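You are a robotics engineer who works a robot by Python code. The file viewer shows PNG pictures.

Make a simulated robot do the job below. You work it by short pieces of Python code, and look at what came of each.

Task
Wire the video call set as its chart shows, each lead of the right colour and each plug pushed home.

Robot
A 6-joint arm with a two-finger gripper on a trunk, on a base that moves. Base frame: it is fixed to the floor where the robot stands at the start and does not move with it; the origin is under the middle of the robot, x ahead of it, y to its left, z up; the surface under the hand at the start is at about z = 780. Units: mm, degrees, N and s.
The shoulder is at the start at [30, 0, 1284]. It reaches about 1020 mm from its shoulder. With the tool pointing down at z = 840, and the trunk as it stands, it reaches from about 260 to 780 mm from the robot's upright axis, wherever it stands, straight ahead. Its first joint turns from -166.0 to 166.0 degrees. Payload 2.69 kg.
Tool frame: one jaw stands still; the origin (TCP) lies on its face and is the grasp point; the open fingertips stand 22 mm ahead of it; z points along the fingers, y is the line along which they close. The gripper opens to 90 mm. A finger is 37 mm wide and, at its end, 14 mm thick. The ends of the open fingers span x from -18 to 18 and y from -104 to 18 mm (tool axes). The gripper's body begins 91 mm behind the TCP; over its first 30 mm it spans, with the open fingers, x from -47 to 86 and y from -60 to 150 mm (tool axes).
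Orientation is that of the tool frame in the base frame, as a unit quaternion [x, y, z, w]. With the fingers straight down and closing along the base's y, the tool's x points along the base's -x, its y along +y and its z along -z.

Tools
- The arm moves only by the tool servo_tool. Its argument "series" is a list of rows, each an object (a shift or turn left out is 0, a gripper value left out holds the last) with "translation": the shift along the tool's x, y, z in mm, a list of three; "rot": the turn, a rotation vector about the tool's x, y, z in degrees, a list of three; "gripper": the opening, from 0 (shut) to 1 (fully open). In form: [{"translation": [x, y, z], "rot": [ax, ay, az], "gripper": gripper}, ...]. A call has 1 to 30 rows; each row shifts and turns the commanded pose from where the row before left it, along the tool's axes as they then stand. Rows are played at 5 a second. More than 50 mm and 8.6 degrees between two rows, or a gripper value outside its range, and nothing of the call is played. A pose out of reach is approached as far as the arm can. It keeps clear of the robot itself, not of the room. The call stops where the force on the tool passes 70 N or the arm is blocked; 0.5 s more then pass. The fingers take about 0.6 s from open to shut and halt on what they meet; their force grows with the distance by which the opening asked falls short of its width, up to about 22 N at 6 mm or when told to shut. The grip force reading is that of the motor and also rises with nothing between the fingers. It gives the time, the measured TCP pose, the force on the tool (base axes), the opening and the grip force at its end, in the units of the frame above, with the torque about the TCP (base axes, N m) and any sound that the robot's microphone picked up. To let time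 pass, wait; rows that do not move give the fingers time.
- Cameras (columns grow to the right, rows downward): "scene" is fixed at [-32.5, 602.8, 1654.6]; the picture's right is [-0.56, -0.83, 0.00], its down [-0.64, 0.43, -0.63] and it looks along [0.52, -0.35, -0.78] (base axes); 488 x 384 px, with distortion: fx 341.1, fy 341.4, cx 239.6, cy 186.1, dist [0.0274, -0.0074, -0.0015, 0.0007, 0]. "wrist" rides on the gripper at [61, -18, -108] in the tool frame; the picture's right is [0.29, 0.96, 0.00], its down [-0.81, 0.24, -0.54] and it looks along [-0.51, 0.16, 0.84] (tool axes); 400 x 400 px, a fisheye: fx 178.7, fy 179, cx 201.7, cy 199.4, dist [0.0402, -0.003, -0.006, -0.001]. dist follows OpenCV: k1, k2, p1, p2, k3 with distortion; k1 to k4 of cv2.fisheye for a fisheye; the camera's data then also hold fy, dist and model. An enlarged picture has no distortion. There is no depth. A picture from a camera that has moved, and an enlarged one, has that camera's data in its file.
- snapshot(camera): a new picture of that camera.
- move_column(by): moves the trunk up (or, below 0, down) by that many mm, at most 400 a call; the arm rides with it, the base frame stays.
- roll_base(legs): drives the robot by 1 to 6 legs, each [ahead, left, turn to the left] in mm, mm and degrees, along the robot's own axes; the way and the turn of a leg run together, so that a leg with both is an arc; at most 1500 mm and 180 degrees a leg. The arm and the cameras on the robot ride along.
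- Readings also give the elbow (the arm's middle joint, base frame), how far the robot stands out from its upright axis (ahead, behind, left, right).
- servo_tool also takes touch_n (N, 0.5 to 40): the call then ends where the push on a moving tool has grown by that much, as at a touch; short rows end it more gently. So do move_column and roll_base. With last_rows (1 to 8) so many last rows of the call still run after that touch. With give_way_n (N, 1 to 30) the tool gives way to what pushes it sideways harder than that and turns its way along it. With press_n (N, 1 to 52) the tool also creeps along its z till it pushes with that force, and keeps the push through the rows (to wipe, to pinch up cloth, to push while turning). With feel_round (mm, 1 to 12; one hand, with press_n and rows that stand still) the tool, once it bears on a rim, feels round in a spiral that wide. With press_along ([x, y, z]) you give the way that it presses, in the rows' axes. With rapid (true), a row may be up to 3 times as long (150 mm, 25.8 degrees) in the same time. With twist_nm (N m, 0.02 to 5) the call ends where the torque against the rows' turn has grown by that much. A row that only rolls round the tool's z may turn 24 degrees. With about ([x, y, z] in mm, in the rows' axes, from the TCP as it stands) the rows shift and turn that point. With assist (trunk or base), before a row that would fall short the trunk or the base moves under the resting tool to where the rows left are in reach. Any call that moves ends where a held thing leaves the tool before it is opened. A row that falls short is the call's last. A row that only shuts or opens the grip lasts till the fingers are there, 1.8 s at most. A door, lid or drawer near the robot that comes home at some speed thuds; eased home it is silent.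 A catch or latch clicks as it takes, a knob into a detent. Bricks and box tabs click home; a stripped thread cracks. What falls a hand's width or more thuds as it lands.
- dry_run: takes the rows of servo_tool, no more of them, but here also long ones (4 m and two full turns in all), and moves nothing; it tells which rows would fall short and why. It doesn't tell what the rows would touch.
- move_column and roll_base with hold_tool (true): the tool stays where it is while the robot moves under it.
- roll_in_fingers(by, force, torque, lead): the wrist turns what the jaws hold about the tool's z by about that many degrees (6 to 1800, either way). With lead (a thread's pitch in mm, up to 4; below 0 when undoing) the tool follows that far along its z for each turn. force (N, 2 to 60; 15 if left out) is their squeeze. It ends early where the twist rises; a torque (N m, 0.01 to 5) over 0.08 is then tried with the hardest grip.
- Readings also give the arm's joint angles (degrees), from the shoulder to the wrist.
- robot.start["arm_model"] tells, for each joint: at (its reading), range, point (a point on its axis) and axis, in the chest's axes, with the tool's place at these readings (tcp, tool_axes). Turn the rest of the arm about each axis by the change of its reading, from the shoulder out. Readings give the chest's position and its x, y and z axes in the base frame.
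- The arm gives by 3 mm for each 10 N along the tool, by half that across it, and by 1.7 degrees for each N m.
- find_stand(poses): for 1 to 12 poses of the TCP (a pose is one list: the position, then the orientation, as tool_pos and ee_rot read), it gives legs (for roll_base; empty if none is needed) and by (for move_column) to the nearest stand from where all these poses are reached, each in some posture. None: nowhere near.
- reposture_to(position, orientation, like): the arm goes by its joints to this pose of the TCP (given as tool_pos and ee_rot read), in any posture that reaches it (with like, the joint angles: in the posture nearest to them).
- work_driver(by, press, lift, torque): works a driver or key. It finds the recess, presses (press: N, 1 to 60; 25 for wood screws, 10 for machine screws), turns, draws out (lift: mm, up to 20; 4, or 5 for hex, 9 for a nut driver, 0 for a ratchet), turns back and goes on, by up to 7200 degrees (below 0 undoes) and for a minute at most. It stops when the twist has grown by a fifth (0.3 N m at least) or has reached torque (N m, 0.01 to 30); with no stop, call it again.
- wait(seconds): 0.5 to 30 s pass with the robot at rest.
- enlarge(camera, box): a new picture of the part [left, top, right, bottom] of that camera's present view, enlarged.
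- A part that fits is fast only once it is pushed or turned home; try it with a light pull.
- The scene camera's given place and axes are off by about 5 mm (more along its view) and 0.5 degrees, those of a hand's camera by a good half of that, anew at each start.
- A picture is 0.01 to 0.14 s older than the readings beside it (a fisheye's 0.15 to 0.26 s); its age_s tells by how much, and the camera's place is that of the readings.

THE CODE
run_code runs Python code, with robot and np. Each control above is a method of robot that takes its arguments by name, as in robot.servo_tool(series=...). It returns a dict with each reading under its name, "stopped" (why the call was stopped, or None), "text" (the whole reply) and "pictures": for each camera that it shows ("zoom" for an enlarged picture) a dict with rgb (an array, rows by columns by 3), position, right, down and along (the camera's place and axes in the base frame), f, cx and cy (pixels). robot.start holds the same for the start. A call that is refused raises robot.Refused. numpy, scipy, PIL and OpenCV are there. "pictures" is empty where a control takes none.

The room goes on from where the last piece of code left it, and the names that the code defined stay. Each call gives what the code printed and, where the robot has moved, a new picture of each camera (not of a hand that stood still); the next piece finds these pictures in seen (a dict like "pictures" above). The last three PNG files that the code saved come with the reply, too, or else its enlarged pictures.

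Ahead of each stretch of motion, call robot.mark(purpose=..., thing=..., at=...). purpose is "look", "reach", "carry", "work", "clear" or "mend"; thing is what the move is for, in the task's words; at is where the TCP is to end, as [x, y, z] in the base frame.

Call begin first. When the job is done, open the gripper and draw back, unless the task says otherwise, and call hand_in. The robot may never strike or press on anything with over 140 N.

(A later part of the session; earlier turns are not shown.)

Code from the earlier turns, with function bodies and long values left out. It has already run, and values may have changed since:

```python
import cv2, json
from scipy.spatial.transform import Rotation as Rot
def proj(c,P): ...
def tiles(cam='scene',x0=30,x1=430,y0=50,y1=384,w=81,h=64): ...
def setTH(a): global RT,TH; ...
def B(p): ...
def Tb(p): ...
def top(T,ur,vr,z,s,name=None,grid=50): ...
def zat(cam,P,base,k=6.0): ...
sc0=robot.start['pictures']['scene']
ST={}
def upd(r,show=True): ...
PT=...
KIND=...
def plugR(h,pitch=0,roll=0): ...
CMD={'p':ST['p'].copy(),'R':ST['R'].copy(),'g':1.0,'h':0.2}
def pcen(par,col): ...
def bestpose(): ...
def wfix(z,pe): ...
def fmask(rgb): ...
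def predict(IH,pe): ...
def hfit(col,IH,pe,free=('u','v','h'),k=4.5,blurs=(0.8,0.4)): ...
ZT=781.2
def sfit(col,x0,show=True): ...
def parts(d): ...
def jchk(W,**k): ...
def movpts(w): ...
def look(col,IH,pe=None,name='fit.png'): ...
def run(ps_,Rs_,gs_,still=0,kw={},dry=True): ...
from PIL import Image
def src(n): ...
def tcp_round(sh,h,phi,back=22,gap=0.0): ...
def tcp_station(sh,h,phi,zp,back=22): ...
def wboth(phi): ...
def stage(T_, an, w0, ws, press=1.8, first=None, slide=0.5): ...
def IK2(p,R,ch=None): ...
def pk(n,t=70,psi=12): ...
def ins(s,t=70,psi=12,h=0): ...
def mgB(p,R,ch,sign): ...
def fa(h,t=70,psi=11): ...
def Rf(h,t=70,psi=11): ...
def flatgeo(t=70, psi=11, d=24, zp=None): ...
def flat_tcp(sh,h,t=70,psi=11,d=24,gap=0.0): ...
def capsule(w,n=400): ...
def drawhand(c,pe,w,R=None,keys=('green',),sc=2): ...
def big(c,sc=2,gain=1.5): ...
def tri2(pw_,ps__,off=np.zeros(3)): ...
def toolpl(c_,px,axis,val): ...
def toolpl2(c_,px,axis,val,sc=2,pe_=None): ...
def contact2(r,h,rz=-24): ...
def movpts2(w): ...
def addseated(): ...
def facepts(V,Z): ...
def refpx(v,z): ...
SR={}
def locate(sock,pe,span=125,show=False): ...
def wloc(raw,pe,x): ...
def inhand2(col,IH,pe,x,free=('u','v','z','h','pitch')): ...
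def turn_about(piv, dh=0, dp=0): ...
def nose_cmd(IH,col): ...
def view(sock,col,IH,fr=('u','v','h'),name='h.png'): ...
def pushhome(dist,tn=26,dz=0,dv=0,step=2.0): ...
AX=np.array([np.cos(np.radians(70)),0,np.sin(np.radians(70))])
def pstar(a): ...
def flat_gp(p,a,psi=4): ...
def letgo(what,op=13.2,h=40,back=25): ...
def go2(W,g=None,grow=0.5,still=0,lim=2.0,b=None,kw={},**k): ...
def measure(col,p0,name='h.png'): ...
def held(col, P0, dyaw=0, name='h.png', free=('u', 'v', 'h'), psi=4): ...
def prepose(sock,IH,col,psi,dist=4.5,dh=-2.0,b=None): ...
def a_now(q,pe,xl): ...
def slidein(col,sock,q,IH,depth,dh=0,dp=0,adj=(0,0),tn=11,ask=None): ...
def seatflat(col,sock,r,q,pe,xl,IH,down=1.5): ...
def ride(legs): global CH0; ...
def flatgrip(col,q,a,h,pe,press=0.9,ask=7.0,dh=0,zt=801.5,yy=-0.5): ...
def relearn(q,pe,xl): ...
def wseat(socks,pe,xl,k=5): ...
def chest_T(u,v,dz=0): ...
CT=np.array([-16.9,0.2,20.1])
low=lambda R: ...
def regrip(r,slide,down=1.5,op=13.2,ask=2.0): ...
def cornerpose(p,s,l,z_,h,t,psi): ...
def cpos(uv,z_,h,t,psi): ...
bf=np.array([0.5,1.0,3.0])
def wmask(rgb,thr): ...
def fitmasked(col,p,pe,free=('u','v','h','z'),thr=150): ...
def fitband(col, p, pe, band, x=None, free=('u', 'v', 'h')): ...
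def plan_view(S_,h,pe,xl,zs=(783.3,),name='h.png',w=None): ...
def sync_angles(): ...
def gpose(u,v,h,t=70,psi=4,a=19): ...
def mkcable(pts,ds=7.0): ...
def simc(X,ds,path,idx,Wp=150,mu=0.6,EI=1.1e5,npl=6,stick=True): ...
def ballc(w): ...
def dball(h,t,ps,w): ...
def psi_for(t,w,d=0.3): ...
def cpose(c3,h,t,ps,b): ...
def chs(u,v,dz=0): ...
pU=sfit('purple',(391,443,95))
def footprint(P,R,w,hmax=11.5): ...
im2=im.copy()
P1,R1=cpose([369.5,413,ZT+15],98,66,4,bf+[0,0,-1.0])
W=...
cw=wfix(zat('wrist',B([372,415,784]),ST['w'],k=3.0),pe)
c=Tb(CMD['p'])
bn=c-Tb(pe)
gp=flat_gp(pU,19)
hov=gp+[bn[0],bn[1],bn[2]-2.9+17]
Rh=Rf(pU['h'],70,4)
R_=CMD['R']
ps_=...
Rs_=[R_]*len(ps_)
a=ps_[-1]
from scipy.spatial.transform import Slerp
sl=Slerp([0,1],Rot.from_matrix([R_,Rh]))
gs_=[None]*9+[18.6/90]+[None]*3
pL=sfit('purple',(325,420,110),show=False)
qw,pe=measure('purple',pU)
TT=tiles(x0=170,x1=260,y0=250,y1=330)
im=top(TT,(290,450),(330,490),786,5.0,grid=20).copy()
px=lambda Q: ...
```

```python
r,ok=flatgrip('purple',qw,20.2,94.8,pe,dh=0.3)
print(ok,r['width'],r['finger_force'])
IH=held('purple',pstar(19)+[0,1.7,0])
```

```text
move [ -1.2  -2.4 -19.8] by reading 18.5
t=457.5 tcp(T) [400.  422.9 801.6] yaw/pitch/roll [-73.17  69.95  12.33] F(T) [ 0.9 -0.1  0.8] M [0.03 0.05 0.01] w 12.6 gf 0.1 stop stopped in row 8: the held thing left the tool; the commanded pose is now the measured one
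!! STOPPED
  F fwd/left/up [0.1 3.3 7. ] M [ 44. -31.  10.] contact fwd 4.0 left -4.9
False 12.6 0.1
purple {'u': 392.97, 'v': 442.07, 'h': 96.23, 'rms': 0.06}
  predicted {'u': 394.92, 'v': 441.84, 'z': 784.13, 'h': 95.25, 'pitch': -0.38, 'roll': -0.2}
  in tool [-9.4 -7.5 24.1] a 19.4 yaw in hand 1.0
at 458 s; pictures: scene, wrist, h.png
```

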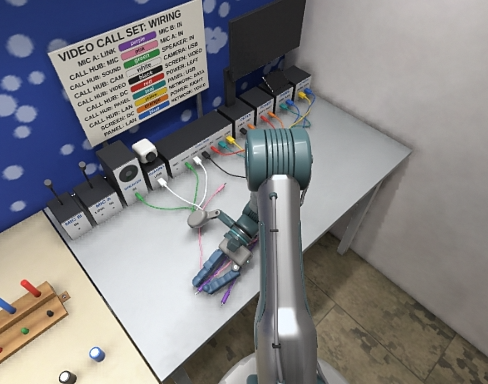

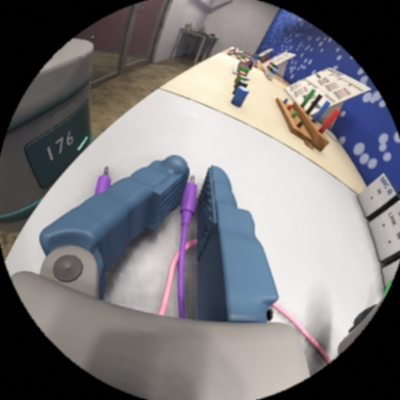

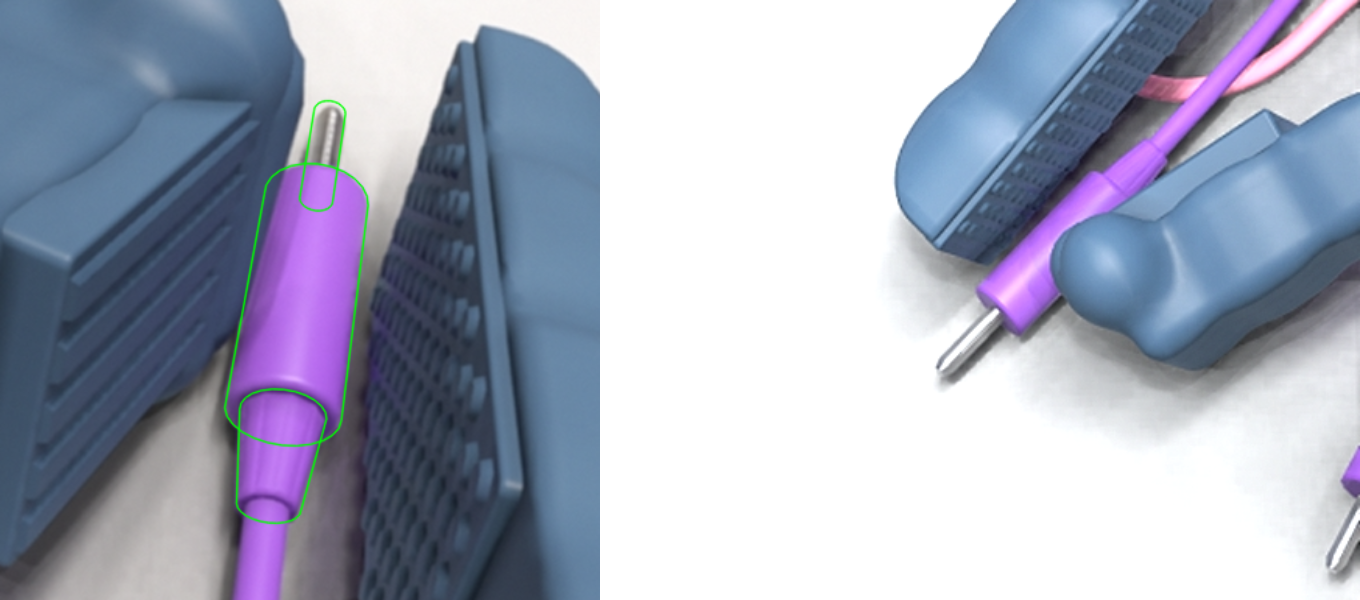

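```python
for i in range(3):
    fz=(r.get('mean force') if i else [0,0,0.8])[2]
    if fz>=3.0: break
    r=run([CMD['p']+[0,0,-(5.2-fz)*0.3]],[CMD['R']],[None],still=2,dry=False); contact2(r,95)
if 2.9<r['mean force'][2]<12:
    r=upd(robot.servo_tool(series=[{'gripper':7/90},{},{}])); CMD['g']=7/90
    IH=held('purple',pstar(19)+[0,1.7,0])
print(Tb(CMD['p'])-Tb(ST['p']))
```

```text
t=458.7 tcp(T) [399.9 422.9 801.6] yaw/pitch/roll [-73.16  69.89  12.52] F(T) [0.1 0.4 4.5] M [0.1  0.01 0.04] w 12.6 gf 0.2 stop None
  F fwd/left/up [ 0.1 -0.9  4.3] M [   5. -104.   40.] contact fwd 23.9 left 6.1
t=460.1 tcp(T) [400.  422.9 801.6] yaw/pitch/roll [-73.16  69.89  12.52] F(T) [0.2 0.8 3.9] M [ 0.07 -0.01  0.  ] w 9.6 gf 9.9 stop None
purple {'u': 396.4, 'v': 441.79, 'h': 94.58, 'rms': 0.13}
  predicted {'u': 395.04, 'v': 442.11, 'z': 783.74, 'h': 95.08, 'pitch': -0.33, 'roll': -0.28}
  in tool [-10.   -4.3  23.4] a 18.6 yaw in hand -0.5
[1.63817253 0.75380552 2.92248599]
at 460 s; pictures: scene, wrist, h.png
```

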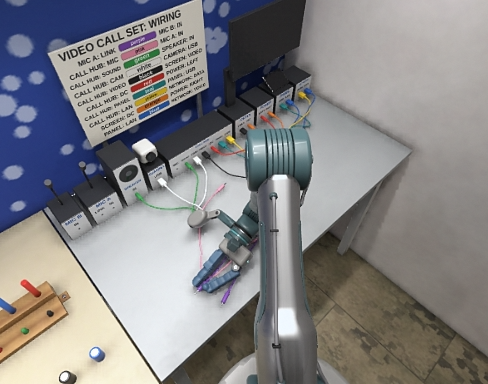

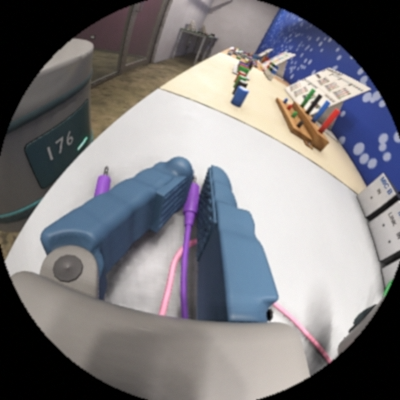

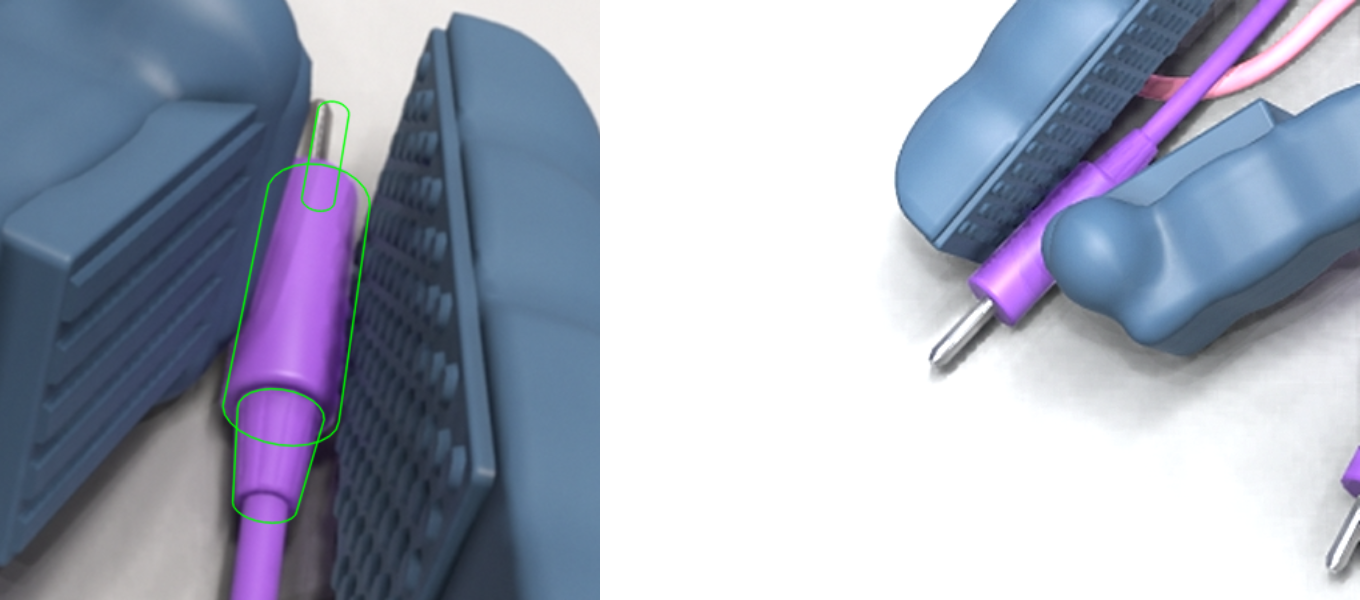

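```python
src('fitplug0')
import re
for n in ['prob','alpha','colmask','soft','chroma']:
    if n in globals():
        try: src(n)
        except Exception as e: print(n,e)
pe=bestpose(); q=hfit('purple',IH,pe)
c=q['c']; fm=fmask(c['rgb']); im=c['rgb'].copy(); im[fm]//=2
Image.fromarray(cv2.resize(np.hstack([c['rgb'],im]),None,fx=2,fy=2)).save('a.png')
```

```text
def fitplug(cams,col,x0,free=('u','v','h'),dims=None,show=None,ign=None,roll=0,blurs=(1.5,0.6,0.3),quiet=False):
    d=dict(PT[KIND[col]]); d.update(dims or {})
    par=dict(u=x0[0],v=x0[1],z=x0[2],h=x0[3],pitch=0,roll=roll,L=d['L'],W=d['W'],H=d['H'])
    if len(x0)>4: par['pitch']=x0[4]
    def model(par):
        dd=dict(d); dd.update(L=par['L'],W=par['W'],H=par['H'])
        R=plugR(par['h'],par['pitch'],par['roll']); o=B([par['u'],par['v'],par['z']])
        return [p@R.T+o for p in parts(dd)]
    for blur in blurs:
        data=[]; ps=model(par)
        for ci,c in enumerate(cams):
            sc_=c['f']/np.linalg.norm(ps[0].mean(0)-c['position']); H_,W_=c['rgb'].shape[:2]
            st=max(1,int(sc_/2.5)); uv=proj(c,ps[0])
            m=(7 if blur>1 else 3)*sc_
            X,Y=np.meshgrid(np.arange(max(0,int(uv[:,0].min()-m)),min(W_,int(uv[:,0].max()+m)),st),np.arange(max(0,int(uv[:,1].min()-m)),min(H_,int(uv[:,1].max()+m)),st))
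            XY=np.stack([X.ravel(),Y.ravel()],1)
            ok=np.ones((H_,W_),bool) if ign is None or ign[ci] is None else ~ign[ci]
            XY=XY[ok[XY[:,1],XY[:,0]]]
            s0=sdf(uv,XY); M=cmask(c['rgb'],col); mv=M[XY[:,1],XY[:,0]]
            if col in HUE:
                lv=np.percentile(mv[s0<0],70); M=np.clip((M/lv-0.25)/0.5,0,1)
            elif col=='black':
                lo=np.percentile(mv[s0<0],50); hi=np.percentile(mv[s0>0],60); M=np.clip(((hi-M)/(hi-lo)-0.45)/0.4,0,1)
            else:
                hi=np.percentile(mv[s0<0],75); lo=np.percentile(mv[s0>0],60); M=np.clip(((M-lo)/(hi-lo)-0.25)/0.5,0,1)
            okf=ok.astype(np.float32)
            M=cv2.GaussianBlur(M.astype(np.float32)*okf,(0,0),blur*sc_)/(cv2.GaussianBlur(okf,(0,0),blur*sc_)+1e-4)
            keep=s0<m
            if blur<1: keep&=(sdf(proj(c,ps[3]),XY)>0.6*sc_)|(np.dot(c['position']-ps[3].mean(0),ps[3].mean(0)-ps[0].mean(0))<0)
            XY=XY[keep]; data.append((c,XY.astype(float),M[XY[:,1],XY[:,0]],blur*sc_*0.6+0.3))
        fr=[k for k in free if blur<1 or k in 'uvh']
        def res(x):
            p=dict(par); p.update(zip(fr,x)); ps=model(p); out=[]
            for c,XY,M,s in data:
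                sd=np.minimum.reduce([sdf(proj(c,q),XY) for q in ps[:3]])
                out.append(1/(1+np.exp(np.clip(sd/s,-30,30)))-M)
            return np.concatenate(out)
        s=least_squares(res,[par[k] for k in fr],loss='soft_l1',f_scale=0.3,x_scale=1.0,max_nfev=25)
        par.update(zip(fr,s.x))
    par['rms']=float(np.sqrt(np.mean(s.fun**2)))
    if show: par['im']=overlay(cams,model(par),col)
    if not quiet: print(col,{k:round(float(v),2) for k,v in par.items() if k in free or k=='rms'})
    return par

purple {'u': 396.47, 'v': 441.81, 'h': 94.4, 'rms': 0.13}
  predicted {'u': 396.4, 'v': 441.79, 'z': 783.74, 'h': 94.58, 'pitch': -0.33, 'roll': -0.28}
at 460 s; pictures: a.png
```

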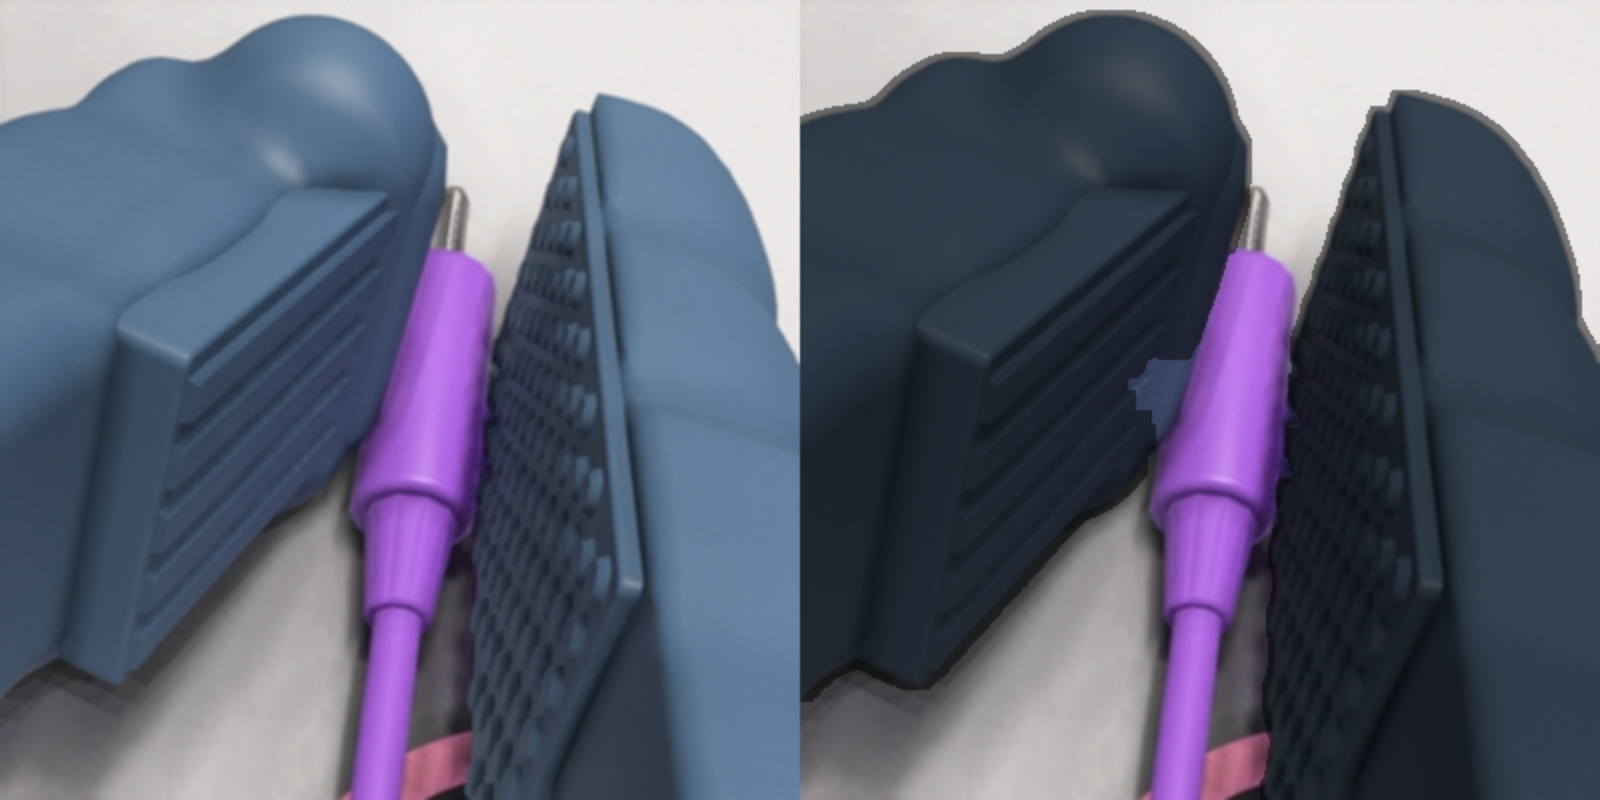

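```python
fmask0=fmask
def fmask(rgb):
    f=cv2.GaussianBlur(rgb.astype(np.float32),(0,0),1.0); R_,G_,B_=f[...,0],f[...,1],f[...,2]
    m=((B_-R_)/(B_+8)>0.10)&((B_-G_)/(B_+8)>0.04)&((B_-G_)/(B_+8)<0.42)&((R_-G_)/(B_+8)<0.07)
    m=cv2.morphologyEx(m.astype(np.uint8),cv2.MORPH_OPEN,np.ones((7,7),np.uint8))
    m=cv2.morphologyEx(m,cv2.MORPH_CLOSE,np.ones((9,9),np.uint8))
    return cv2.dilate(m,np.ones((7,7),np.uint8))>0
IH=held('purple',pstar(19)+[0,1.7,0])
IHp=(IH[0],Rf(0,70,4).T@plugR(2.5))
psi=13; bi=np.array([-1.5,2.5,1.5])
pre,an=prepose('MICB_IN',IHp,'purple',psi,dist=8.0); an=(an[0]+360,an[1],an[2]); c=Tb(CMD['p']); print(pre,an,CMD['h'])
W=[(c+[0,-3,30],*fa(97,68,4)),(np.array([415,415,905.]),*fa(135,50,4)),(np.array([450,430,935.]),*fa(200,36,4)),(np.array([520,480,930.]),*fa(275,44,6)),(np.array([620,545,885.]),*fa(335,64,11)),(pre+[-30,-3,8],*an),(pre+[-8,0,0],*an),(pre,*an)]
jchk(W,vmax=36,wmax=8.3,rad=70)
```

```text
purple {'u': 395.12, 'v': 441.88, 'h': 97.07, 'rms': 0.07}
  predicted {'u': 395.04, 'v': 442.11, 'z': 783.74, 'h': 95.08, 'pitch': -0.33, 'roll': -0.28}
  in tool [-9.8 -5.5 23.5] a 18.8 yaw in hand 2.0
[718.72244156 585.77977978 835.65525344] (177.55, -70, -13) -84.8897453099698
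rows 37 min [ -22.   27.  100. -157.   53.  -52.] max [ 40.  49. 128.  42.  90.  12.] step [ 3.  4.  3. 13.  3.  5.]
   1 [402. 423. 814. -84. -69.  -4.] [('fixed', 'table', 3.5), ('moving', 'table', 4.6)]
at 460 s; pictures: h.png
```

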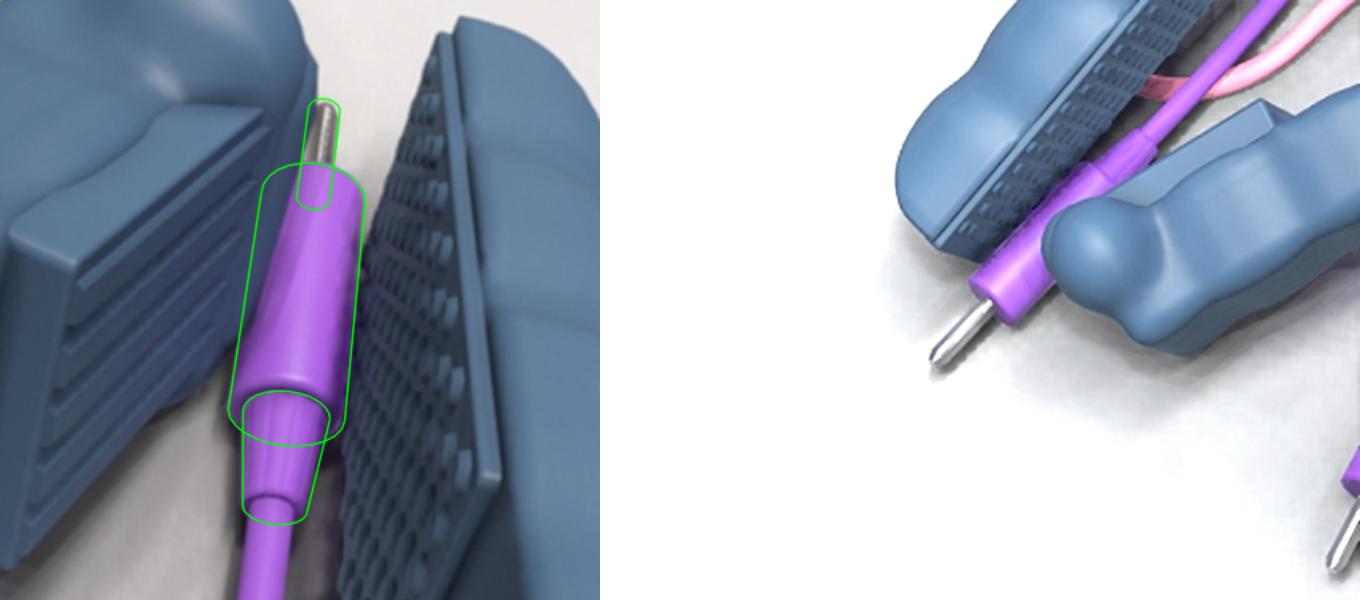

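```python
W=[(c+[0,-3,30],*fa(97,68,4)),(np.array([415,415,895.]),*fa(135,57,4)),(np.array([455,432,925.]),*fa(200,50,4)),(np.array([525,485,920.]),*fa(272,55,7)),(np.array([605,535,888.]),*fa(322,64,11))]
jchk(W,vmax=40,wmax=8.5,rad=70,acc=2.0)
robot.mark(purpose='carry',thing='purple plug to MIC B IN',at=[float(x) for x in B(pre-bi)])
r=go2(W,vmax=40,wmax=8.5,rad=70,acc=2.0)
print(r['width'],r['finger_force'],r['joint angles'])
```

```text
rows 29 min [ -24.   33.   94. -103.   58.  -45.] max [ 40.  48. 125.  42.  98.  11.] step [ 3.  3.  3. 10.  3.  4.]
Traceback (most recent call last):
  File "code282", line 4, in <module>
    r=go2(W,vmax=40,wmax=8.5,rad=70,acc=2.0)
  File "code207", line 5, in go2
    r=run(ps_,Rs_,gs_,still=still,kw=kw)
  File "code164", line 7, in run
    r=robot.servo_tool(series=rows[i:i+30],**kw)
Refused: row 24 steps farther than a row can; nothing moved
at 460 s; pictures: scene, wrist
```

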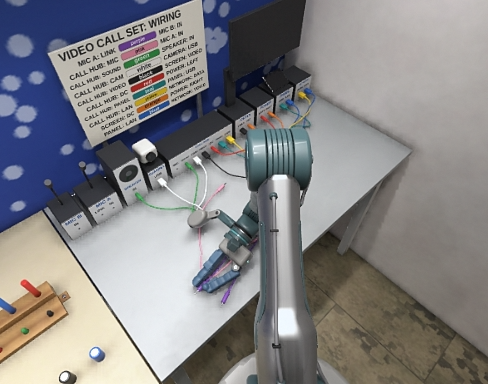

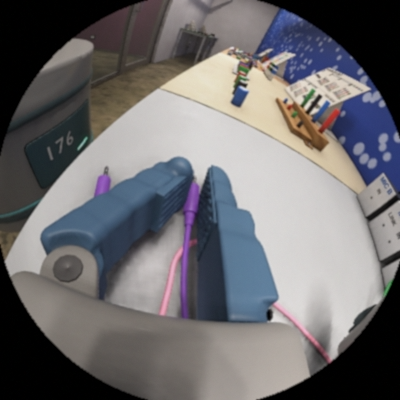

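```python
r=go2(W,vmax=40,wmax=8.15,rad=70,acc=2.0)
print(r['width'],r['finger_force'],r['joint angles'])
```

```text
t=468.1 tcp(T) [605.5 534.7 884. ] yaw/pitch/roll [163.56  62.06  24.19] F(T) [ 0.2  0.2 -0.6] M [0.   0.   0.01] w 9.1 gf 9.6 stop None
9.1 9.6 [-23.1, 33.8, 0.0, 125.7, -103.2, 58.2, -34.2]
at 468 s; pictures: scene, wrist
```

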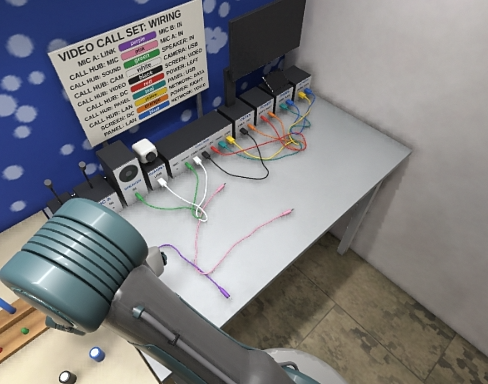

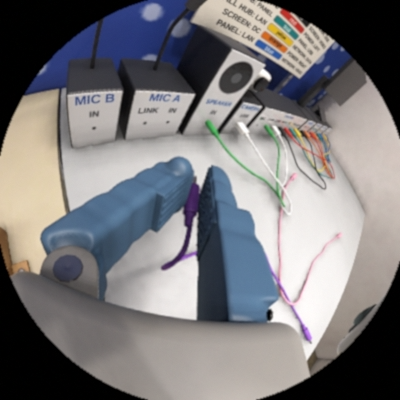

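```python
TT=tiles()
im=top(TT,(280,800),(0,620),786,1.9,'top.png')
a=zat('scene',B([580,285,790]),sc0,k=7); Image.fromarray(big(a,2,1.0)).save('b.png')
IHm=held('purple',IH[0],dyaw=2.0)
```

```text
purple {'u': 620.89, 'v': 524.76, 'h': -37.59, 'rms': 0.07}
  predicted {'u': 620.38, 'v': 525.35, 'z': 864.37, 'h': -37.21, 'pitch': 5.96, 'roll': -6.92}
  in tool [-9.5 -5.4 24.2] a 19.5 yaw in hand 1.6
at 468 s; pictures: top.png, b.png, h.png
```

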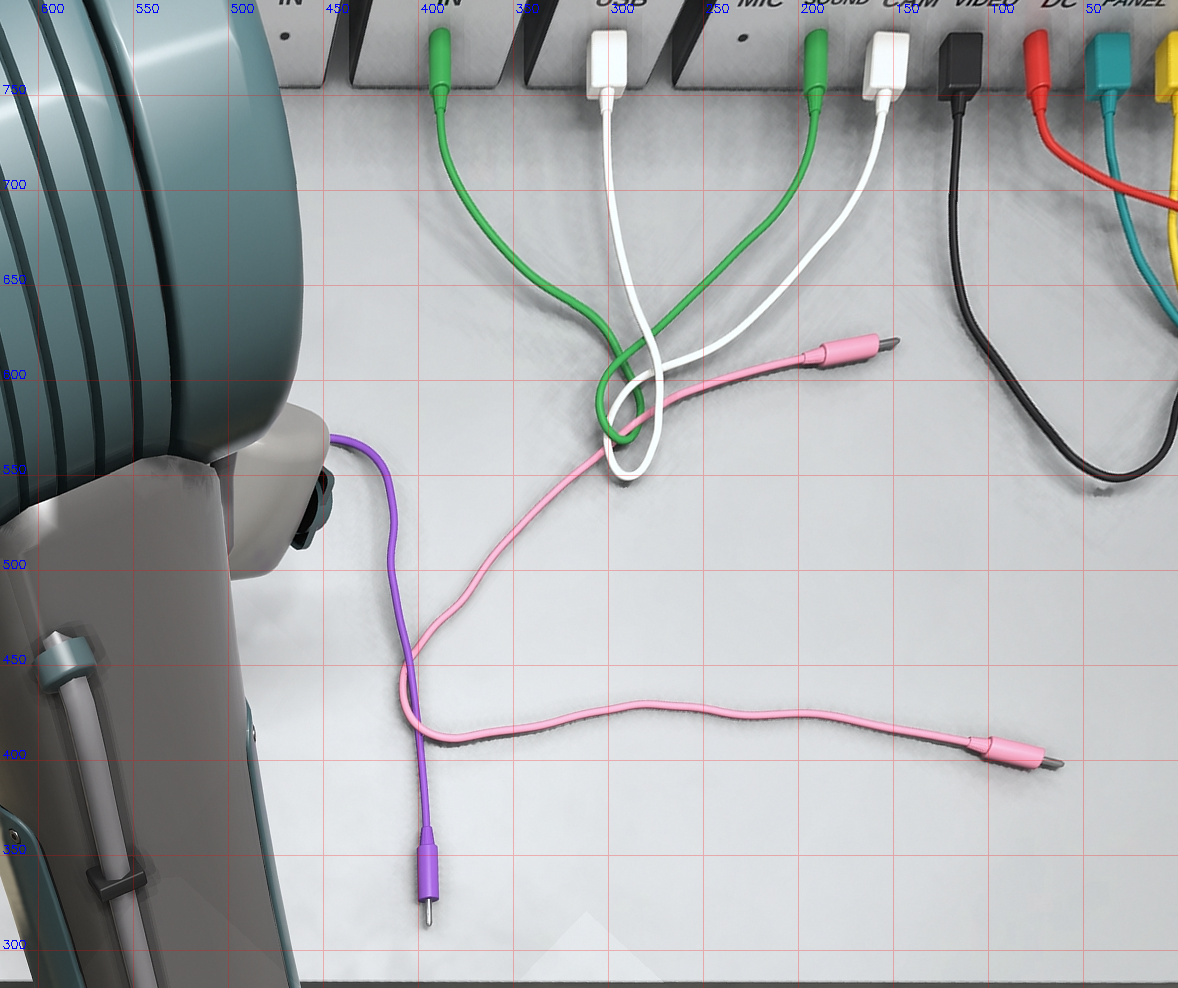

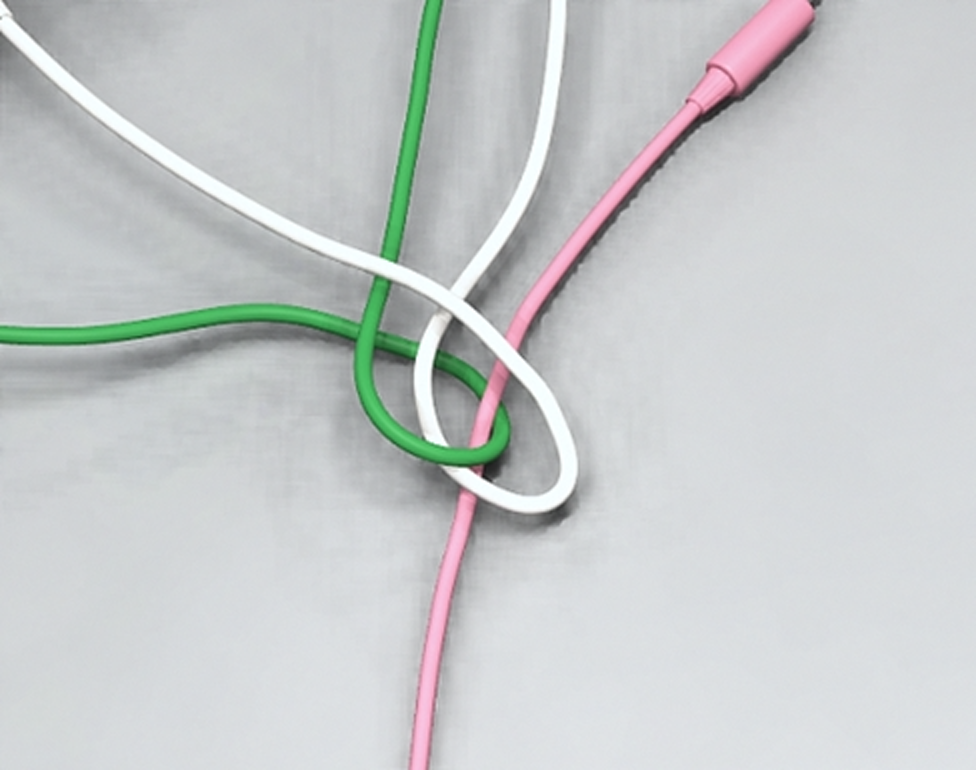

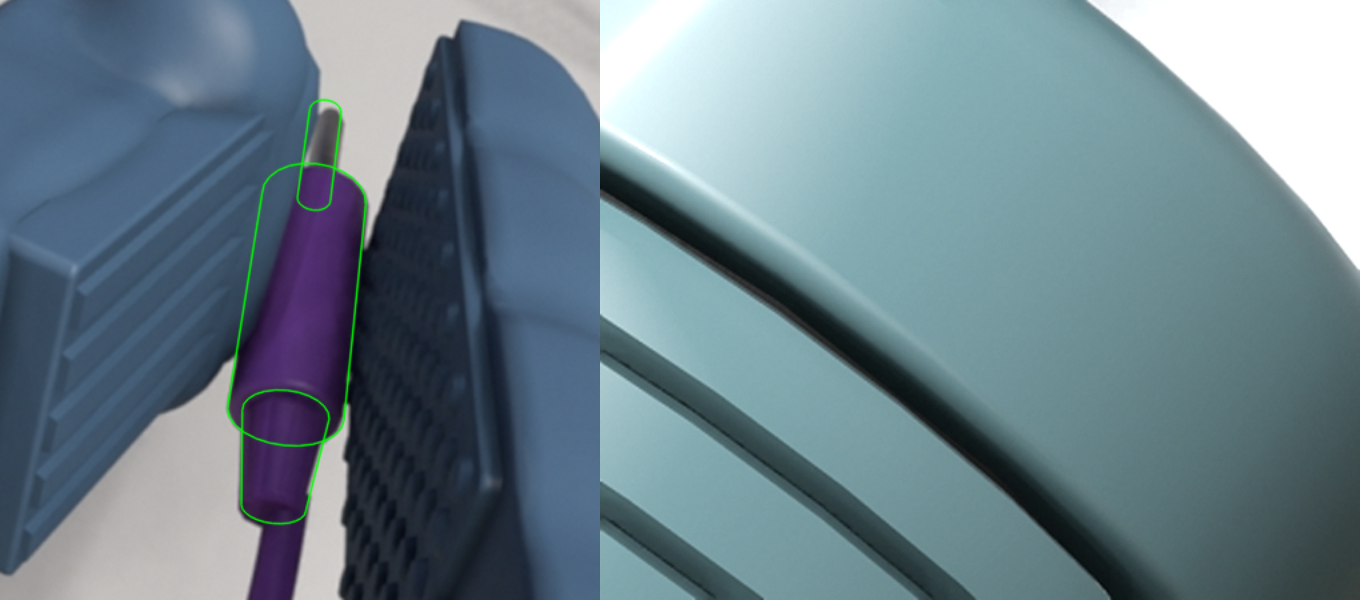

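```python
IHp=(IHm[0],Rf(0,70,4).T@plugR(2.0))
pre,an=prepose('MICB_IN',IHp,'purple',psi,dist=8.0); an=(an[0]+360,an[1],an[2])
W=[(np.array([660,570,858.]),*fa(348,69,13)),(pre+[-22,-1,4],*an),(pre+[-8,0,0],*an),(pre,*an)]
jchk(W,vmax=30,wmax=7.5,acc=2)
r=go2(W,still=2,b=bi-[0,0,1],lim=1,vmax=30,wmax=7.5,acc=2)
q3,pe,xl=view('MICB_IN','purple',IHp)
q4=inhand2('purple',IHp,pe,xl,('u','v','h','pitch'))
```

```text
rows 8 min [ -23.   34.  119. -157.   56.  -34.] max [ -13.   46.  127. -106.   59.  -20.] step [ 2.  3.  3. 10.  1.  3.]
t=470.2 tcp(T) [720.  584.4 832.3] yaw/pitch/roll [-149.78   66.17   35.16] F(T) [-0.2 -0.5  0.3] M [-0.01  0.02  0.  ] w 9.1 gf 9.5 stop None
  cmd [718.  586.1 835.6] read [720.  584.4 832.3] cam [720.7 584.1 830.8]
  located by 13 patches; shift [2.81 0.64 2.83] rot [-0.1 -0.3  0.1] rms 0.31 [816, 838, 860]
purple {'u': 742.98, 'v': 585.28, 'h': -1.73, 'rms': 0.05}
   from [743.39 585.22 817.05] nose [756.98 584.85 817.01]
    socket-nose [ 4.06 -0.89 -1.24]
purple {'u': 742.37, 'v': 585.23, 'h': -3.37, 'pitch': 4.12, 'rms': 0.04}
   from [743.39 585.22 817.05] nose [756.31 584.41 816.05]
at 470 s; pictures: scene, wrist, h.png
```

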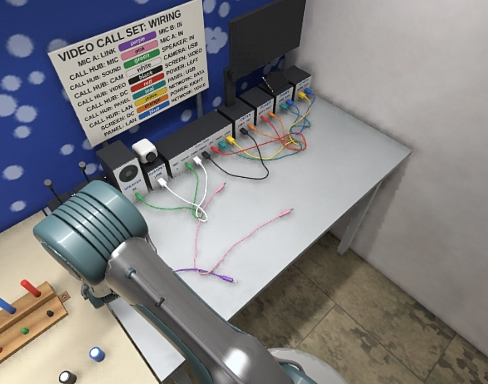

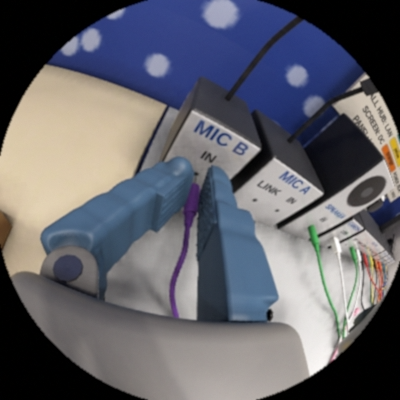

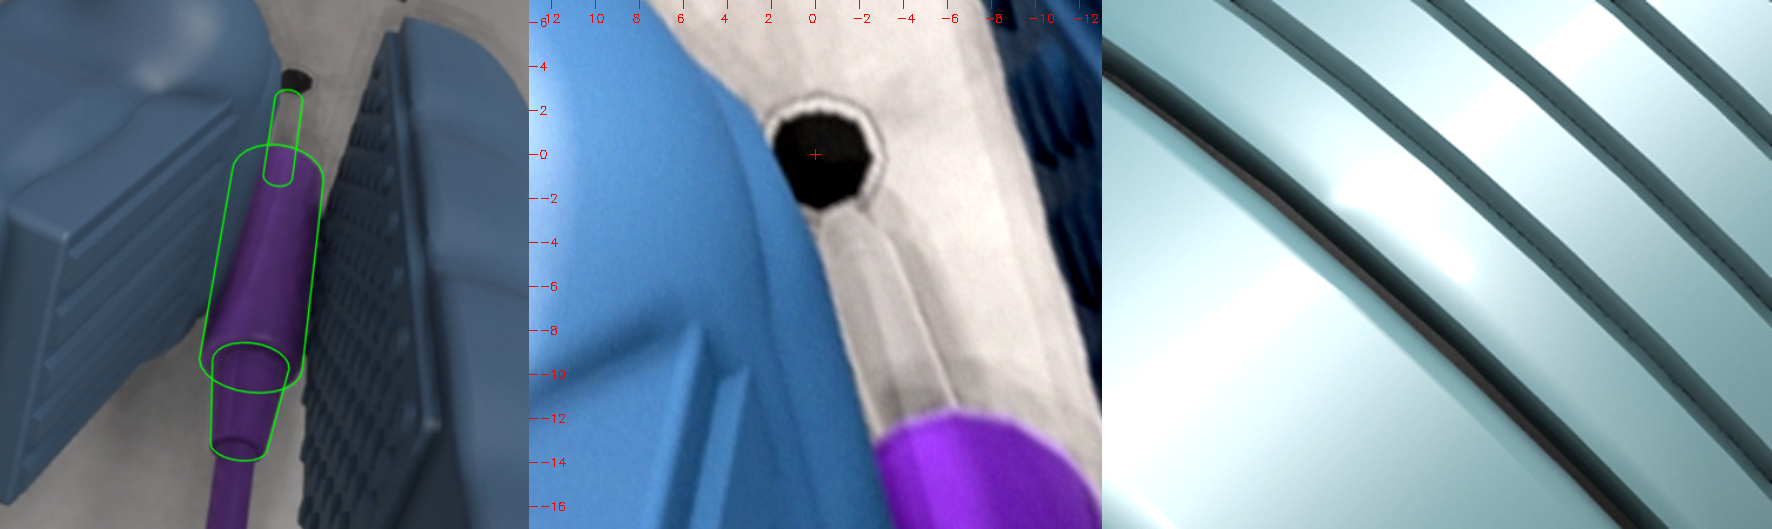

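```python
p_=predict(IHp,pe); raw=zat('wrist',pcen(p_,'purple'),ST['w'],k=6); c=wloc(raw,pe,xl)
q5=inhand2('purple',IHp,pe,xl,('u','v','z','h','pitch'))
ims=[]
for q in (None,q3,q4,q5):
    im=cv2.resize(np.clip(c['rgb'].astype(float)*1.5,0,255).astype(np.uint8),None,fx=2.4,fy=2.4,interpolation=cv2.INTER_CUBIC)
    if q is not None:
        R=plugR(q['h'],q['pitch'],q['roll']); o=B([q['u'],q['v'],q['z']])
        for k,pp in enumerate(parts(PT['jack'] if 'jack' in PT else PT[KIND['purple']])):
            if k==2: continue
            uv=(proj(c,pp@R.T+o)+0.5)*2.4-0.5; cv2.polylines(im,[cv2.convexHull((uv*8).astype(np.int32))],True,(0,255,0),1,cv2.LINE_AA,3)
    ims.append(im[:,280:700])
Image.fromarray(np.hstack(ims)).save('a.png'); print(len(parts(PT[KIND['purple']])))
```

```text
purple {'u': 744.64, 'v': 584.29, 'z': 815.08, 'h': -2.09, 'pitch': 0.21, 'rms': 0.03}
   from [743.39 585.22 817.05] nose [758.63 583.78 815.03]
4
at 470 s; pictures: a.png
```

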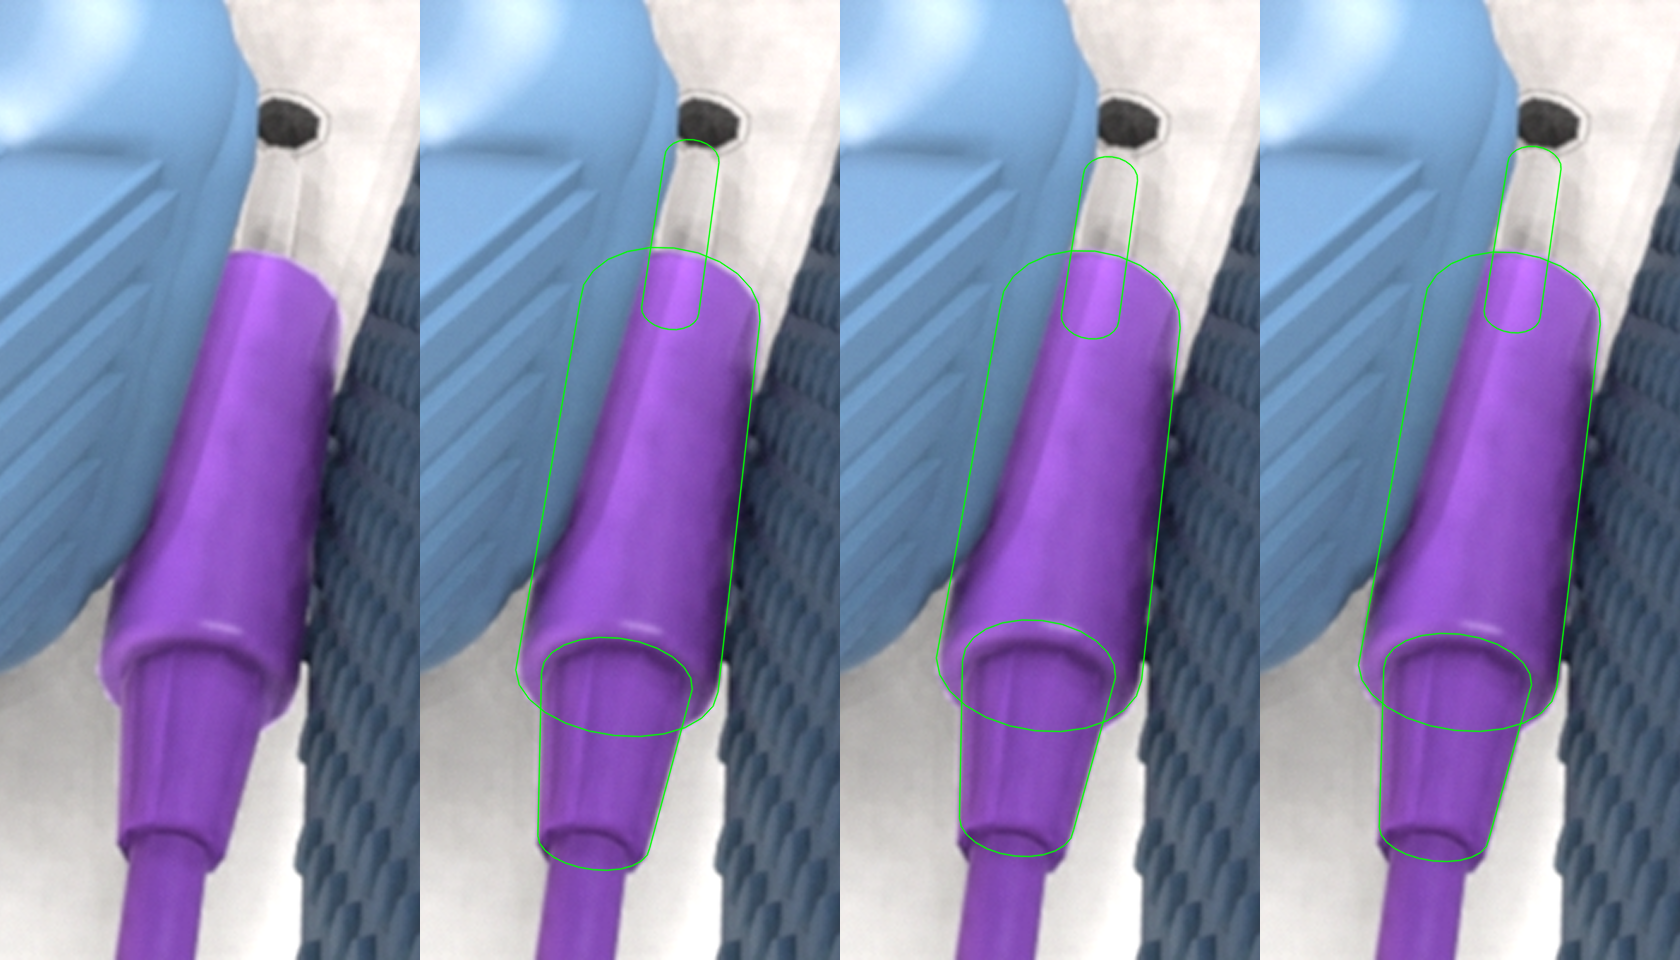

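```python
qm={k:0.75*q5[k]+0.25*q3[k] for k in ('u','v','z','h','pitch','roll','nose')}
IH=relearn(qm,pe,xl); print('a',IH[0]@AX,IH[0].round(1),(SR['MICB_IN']-qm['nose']).round(2))
r=slidein('purple','MICB_IN',qm,IH,9.0,dh=1.0)
q3,pe,xl=view('MICB_IN','purple',IH)
```

```text
a 21.034127180493996 [-9.9 -5.  26. ] [ 2.82 -0.08  0.24]
t=472.8 tcp(T) [730.3 583.5 832.2] yaw/pitch/roll [-149.06   65.95   35.14] F(T) [-7.3 -2.3  1.6] M [-0.03  0.02 -0.05] w 9.1 gf 9.7 stop None
  F [-6.5 -2.3  2.7] []
  cmd [732.8 585.3 835.8] read [730.3 583.5 832.2] cam [731.7 583.3 830.7]
  located by 12 patches; shift [3.86 0.55 2.84] rot [ 0.02 -0.25  0.08] rms 0.39 [816, 838, 860]
purple {'u': 755.72, 'v': 584.13, 'h': -1.32, 'rms': 0.03}
   from [756.39 584.04 815.84] nose [769.71 583.8  815.75]
    socket-nose [-8.68  0.16  0.02]
at 473 s; pictures: scene, wrist, h.png
```

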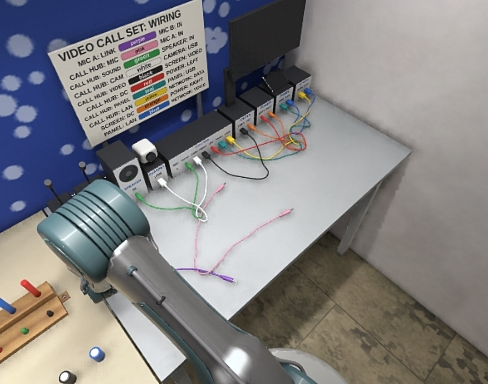

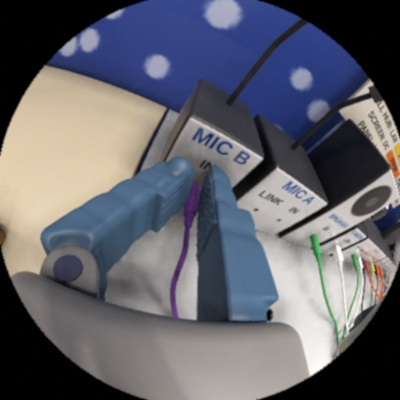

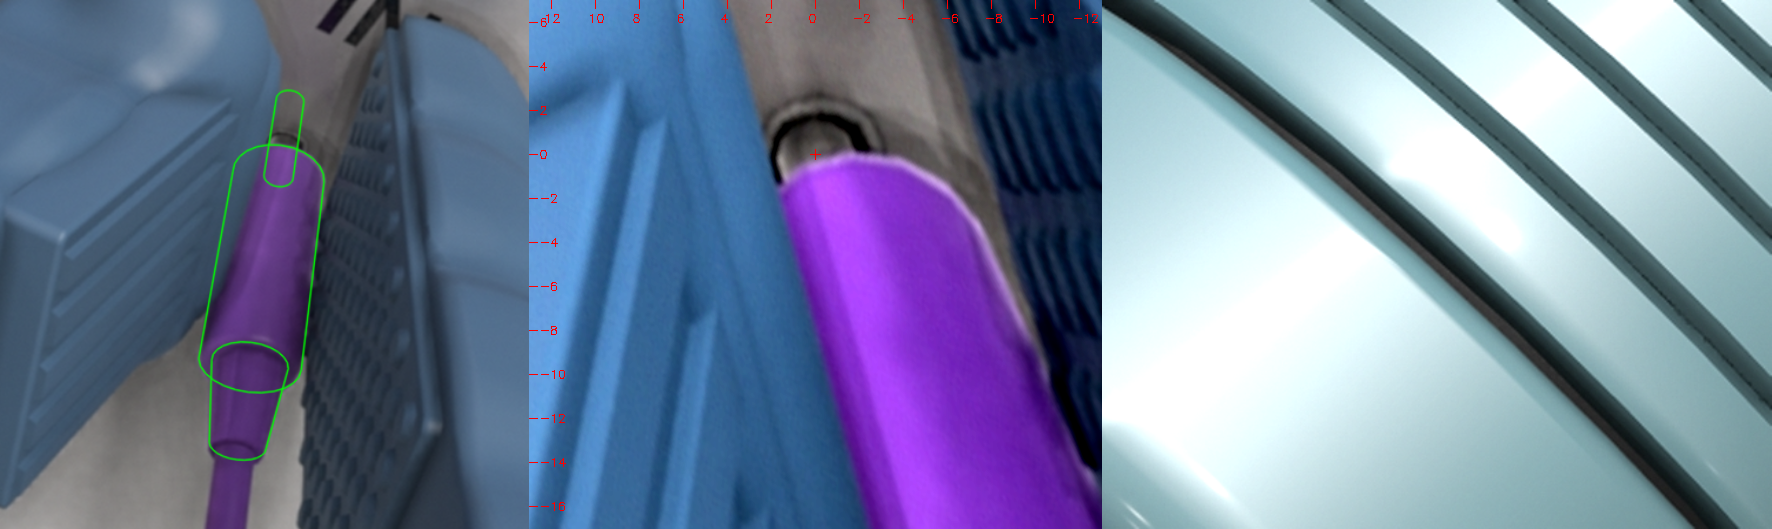

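```python
r,IH2,ok=seatflat('purple','MICB_IN',r,q3,pe,xl,IH,down=3.2); print(ok)
```

```text
a 20.9
t=474.9 tcp(T) [723.8 583.1 828.7] yaw/pitch/roll [-149.33   66.22   34.95] F(T) [ 1.2 -2.5  0.5] M [-0.01 -0.02 -0.04] w 9.5 gf 14.1 stop None
  cmd [722.8 584.6 832.7] read [723.8 583.1 828.7] cam [725.1 582.4 827. ]
  located by 13 patches; shift [ 3.   -0.03  2.59] rot [ 0.05 -0.4   0.05] rms 0.29 [816, 838, 860]
purple {'u': 754.76, 'v': 584.17, 'h': -0.37, 'rms': 0.03}
   from [756.48 583.73 815.93] nose [768.76 584.08 815.88]
    socket-nose [-7.72 -0.11 -0.11]
  depth 7.7 a 27.2 F [ 1.6 -1.4  0.6]
t=477.1 tcp(T) [729.2 581.2 828.2] yaw/pitch/roll [-149.75   65.67   34.36] F(T) [-18.2  -1.3   2.8] M [-0.02  0.16 -0.03] w 9.2 gf 14.0 stop None heard: snap
  F [-17.6  -1.7   2.7] ['heard: snap']
t=478.2 tcp(T) [729.  581.3 827.9] yaw/pitch/roll [-149.2    66.52   34.91] F(T) [ 4.7 -1.5  0.4] M [-0.05 -0.03 -0.04] w 9.4 gf 14.3 stop None
  pull [ 4.6 -1.3  0. ] back 10.0
  cmd [727.7 584.4 832.8] read [729.  581.3 827.9] cam [731.9 582.7 826.8]
  located by 12 patches; shift [3.71 1.29 3.42] rot [ 0.01 -0.27  0.1 ] rms 0.31 [816, 838, 860]
purple {'u': 760.85, 'v': 584.13, 'h': -0.86, 'rms': 0.03}
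   from [763.06 584.44 816.13] nose [774.85 583.92 816.14]
    socket-nose [-13.81   0.04  -0.38]
True
at 478 s; pictures: scene, wrist, h.png
```

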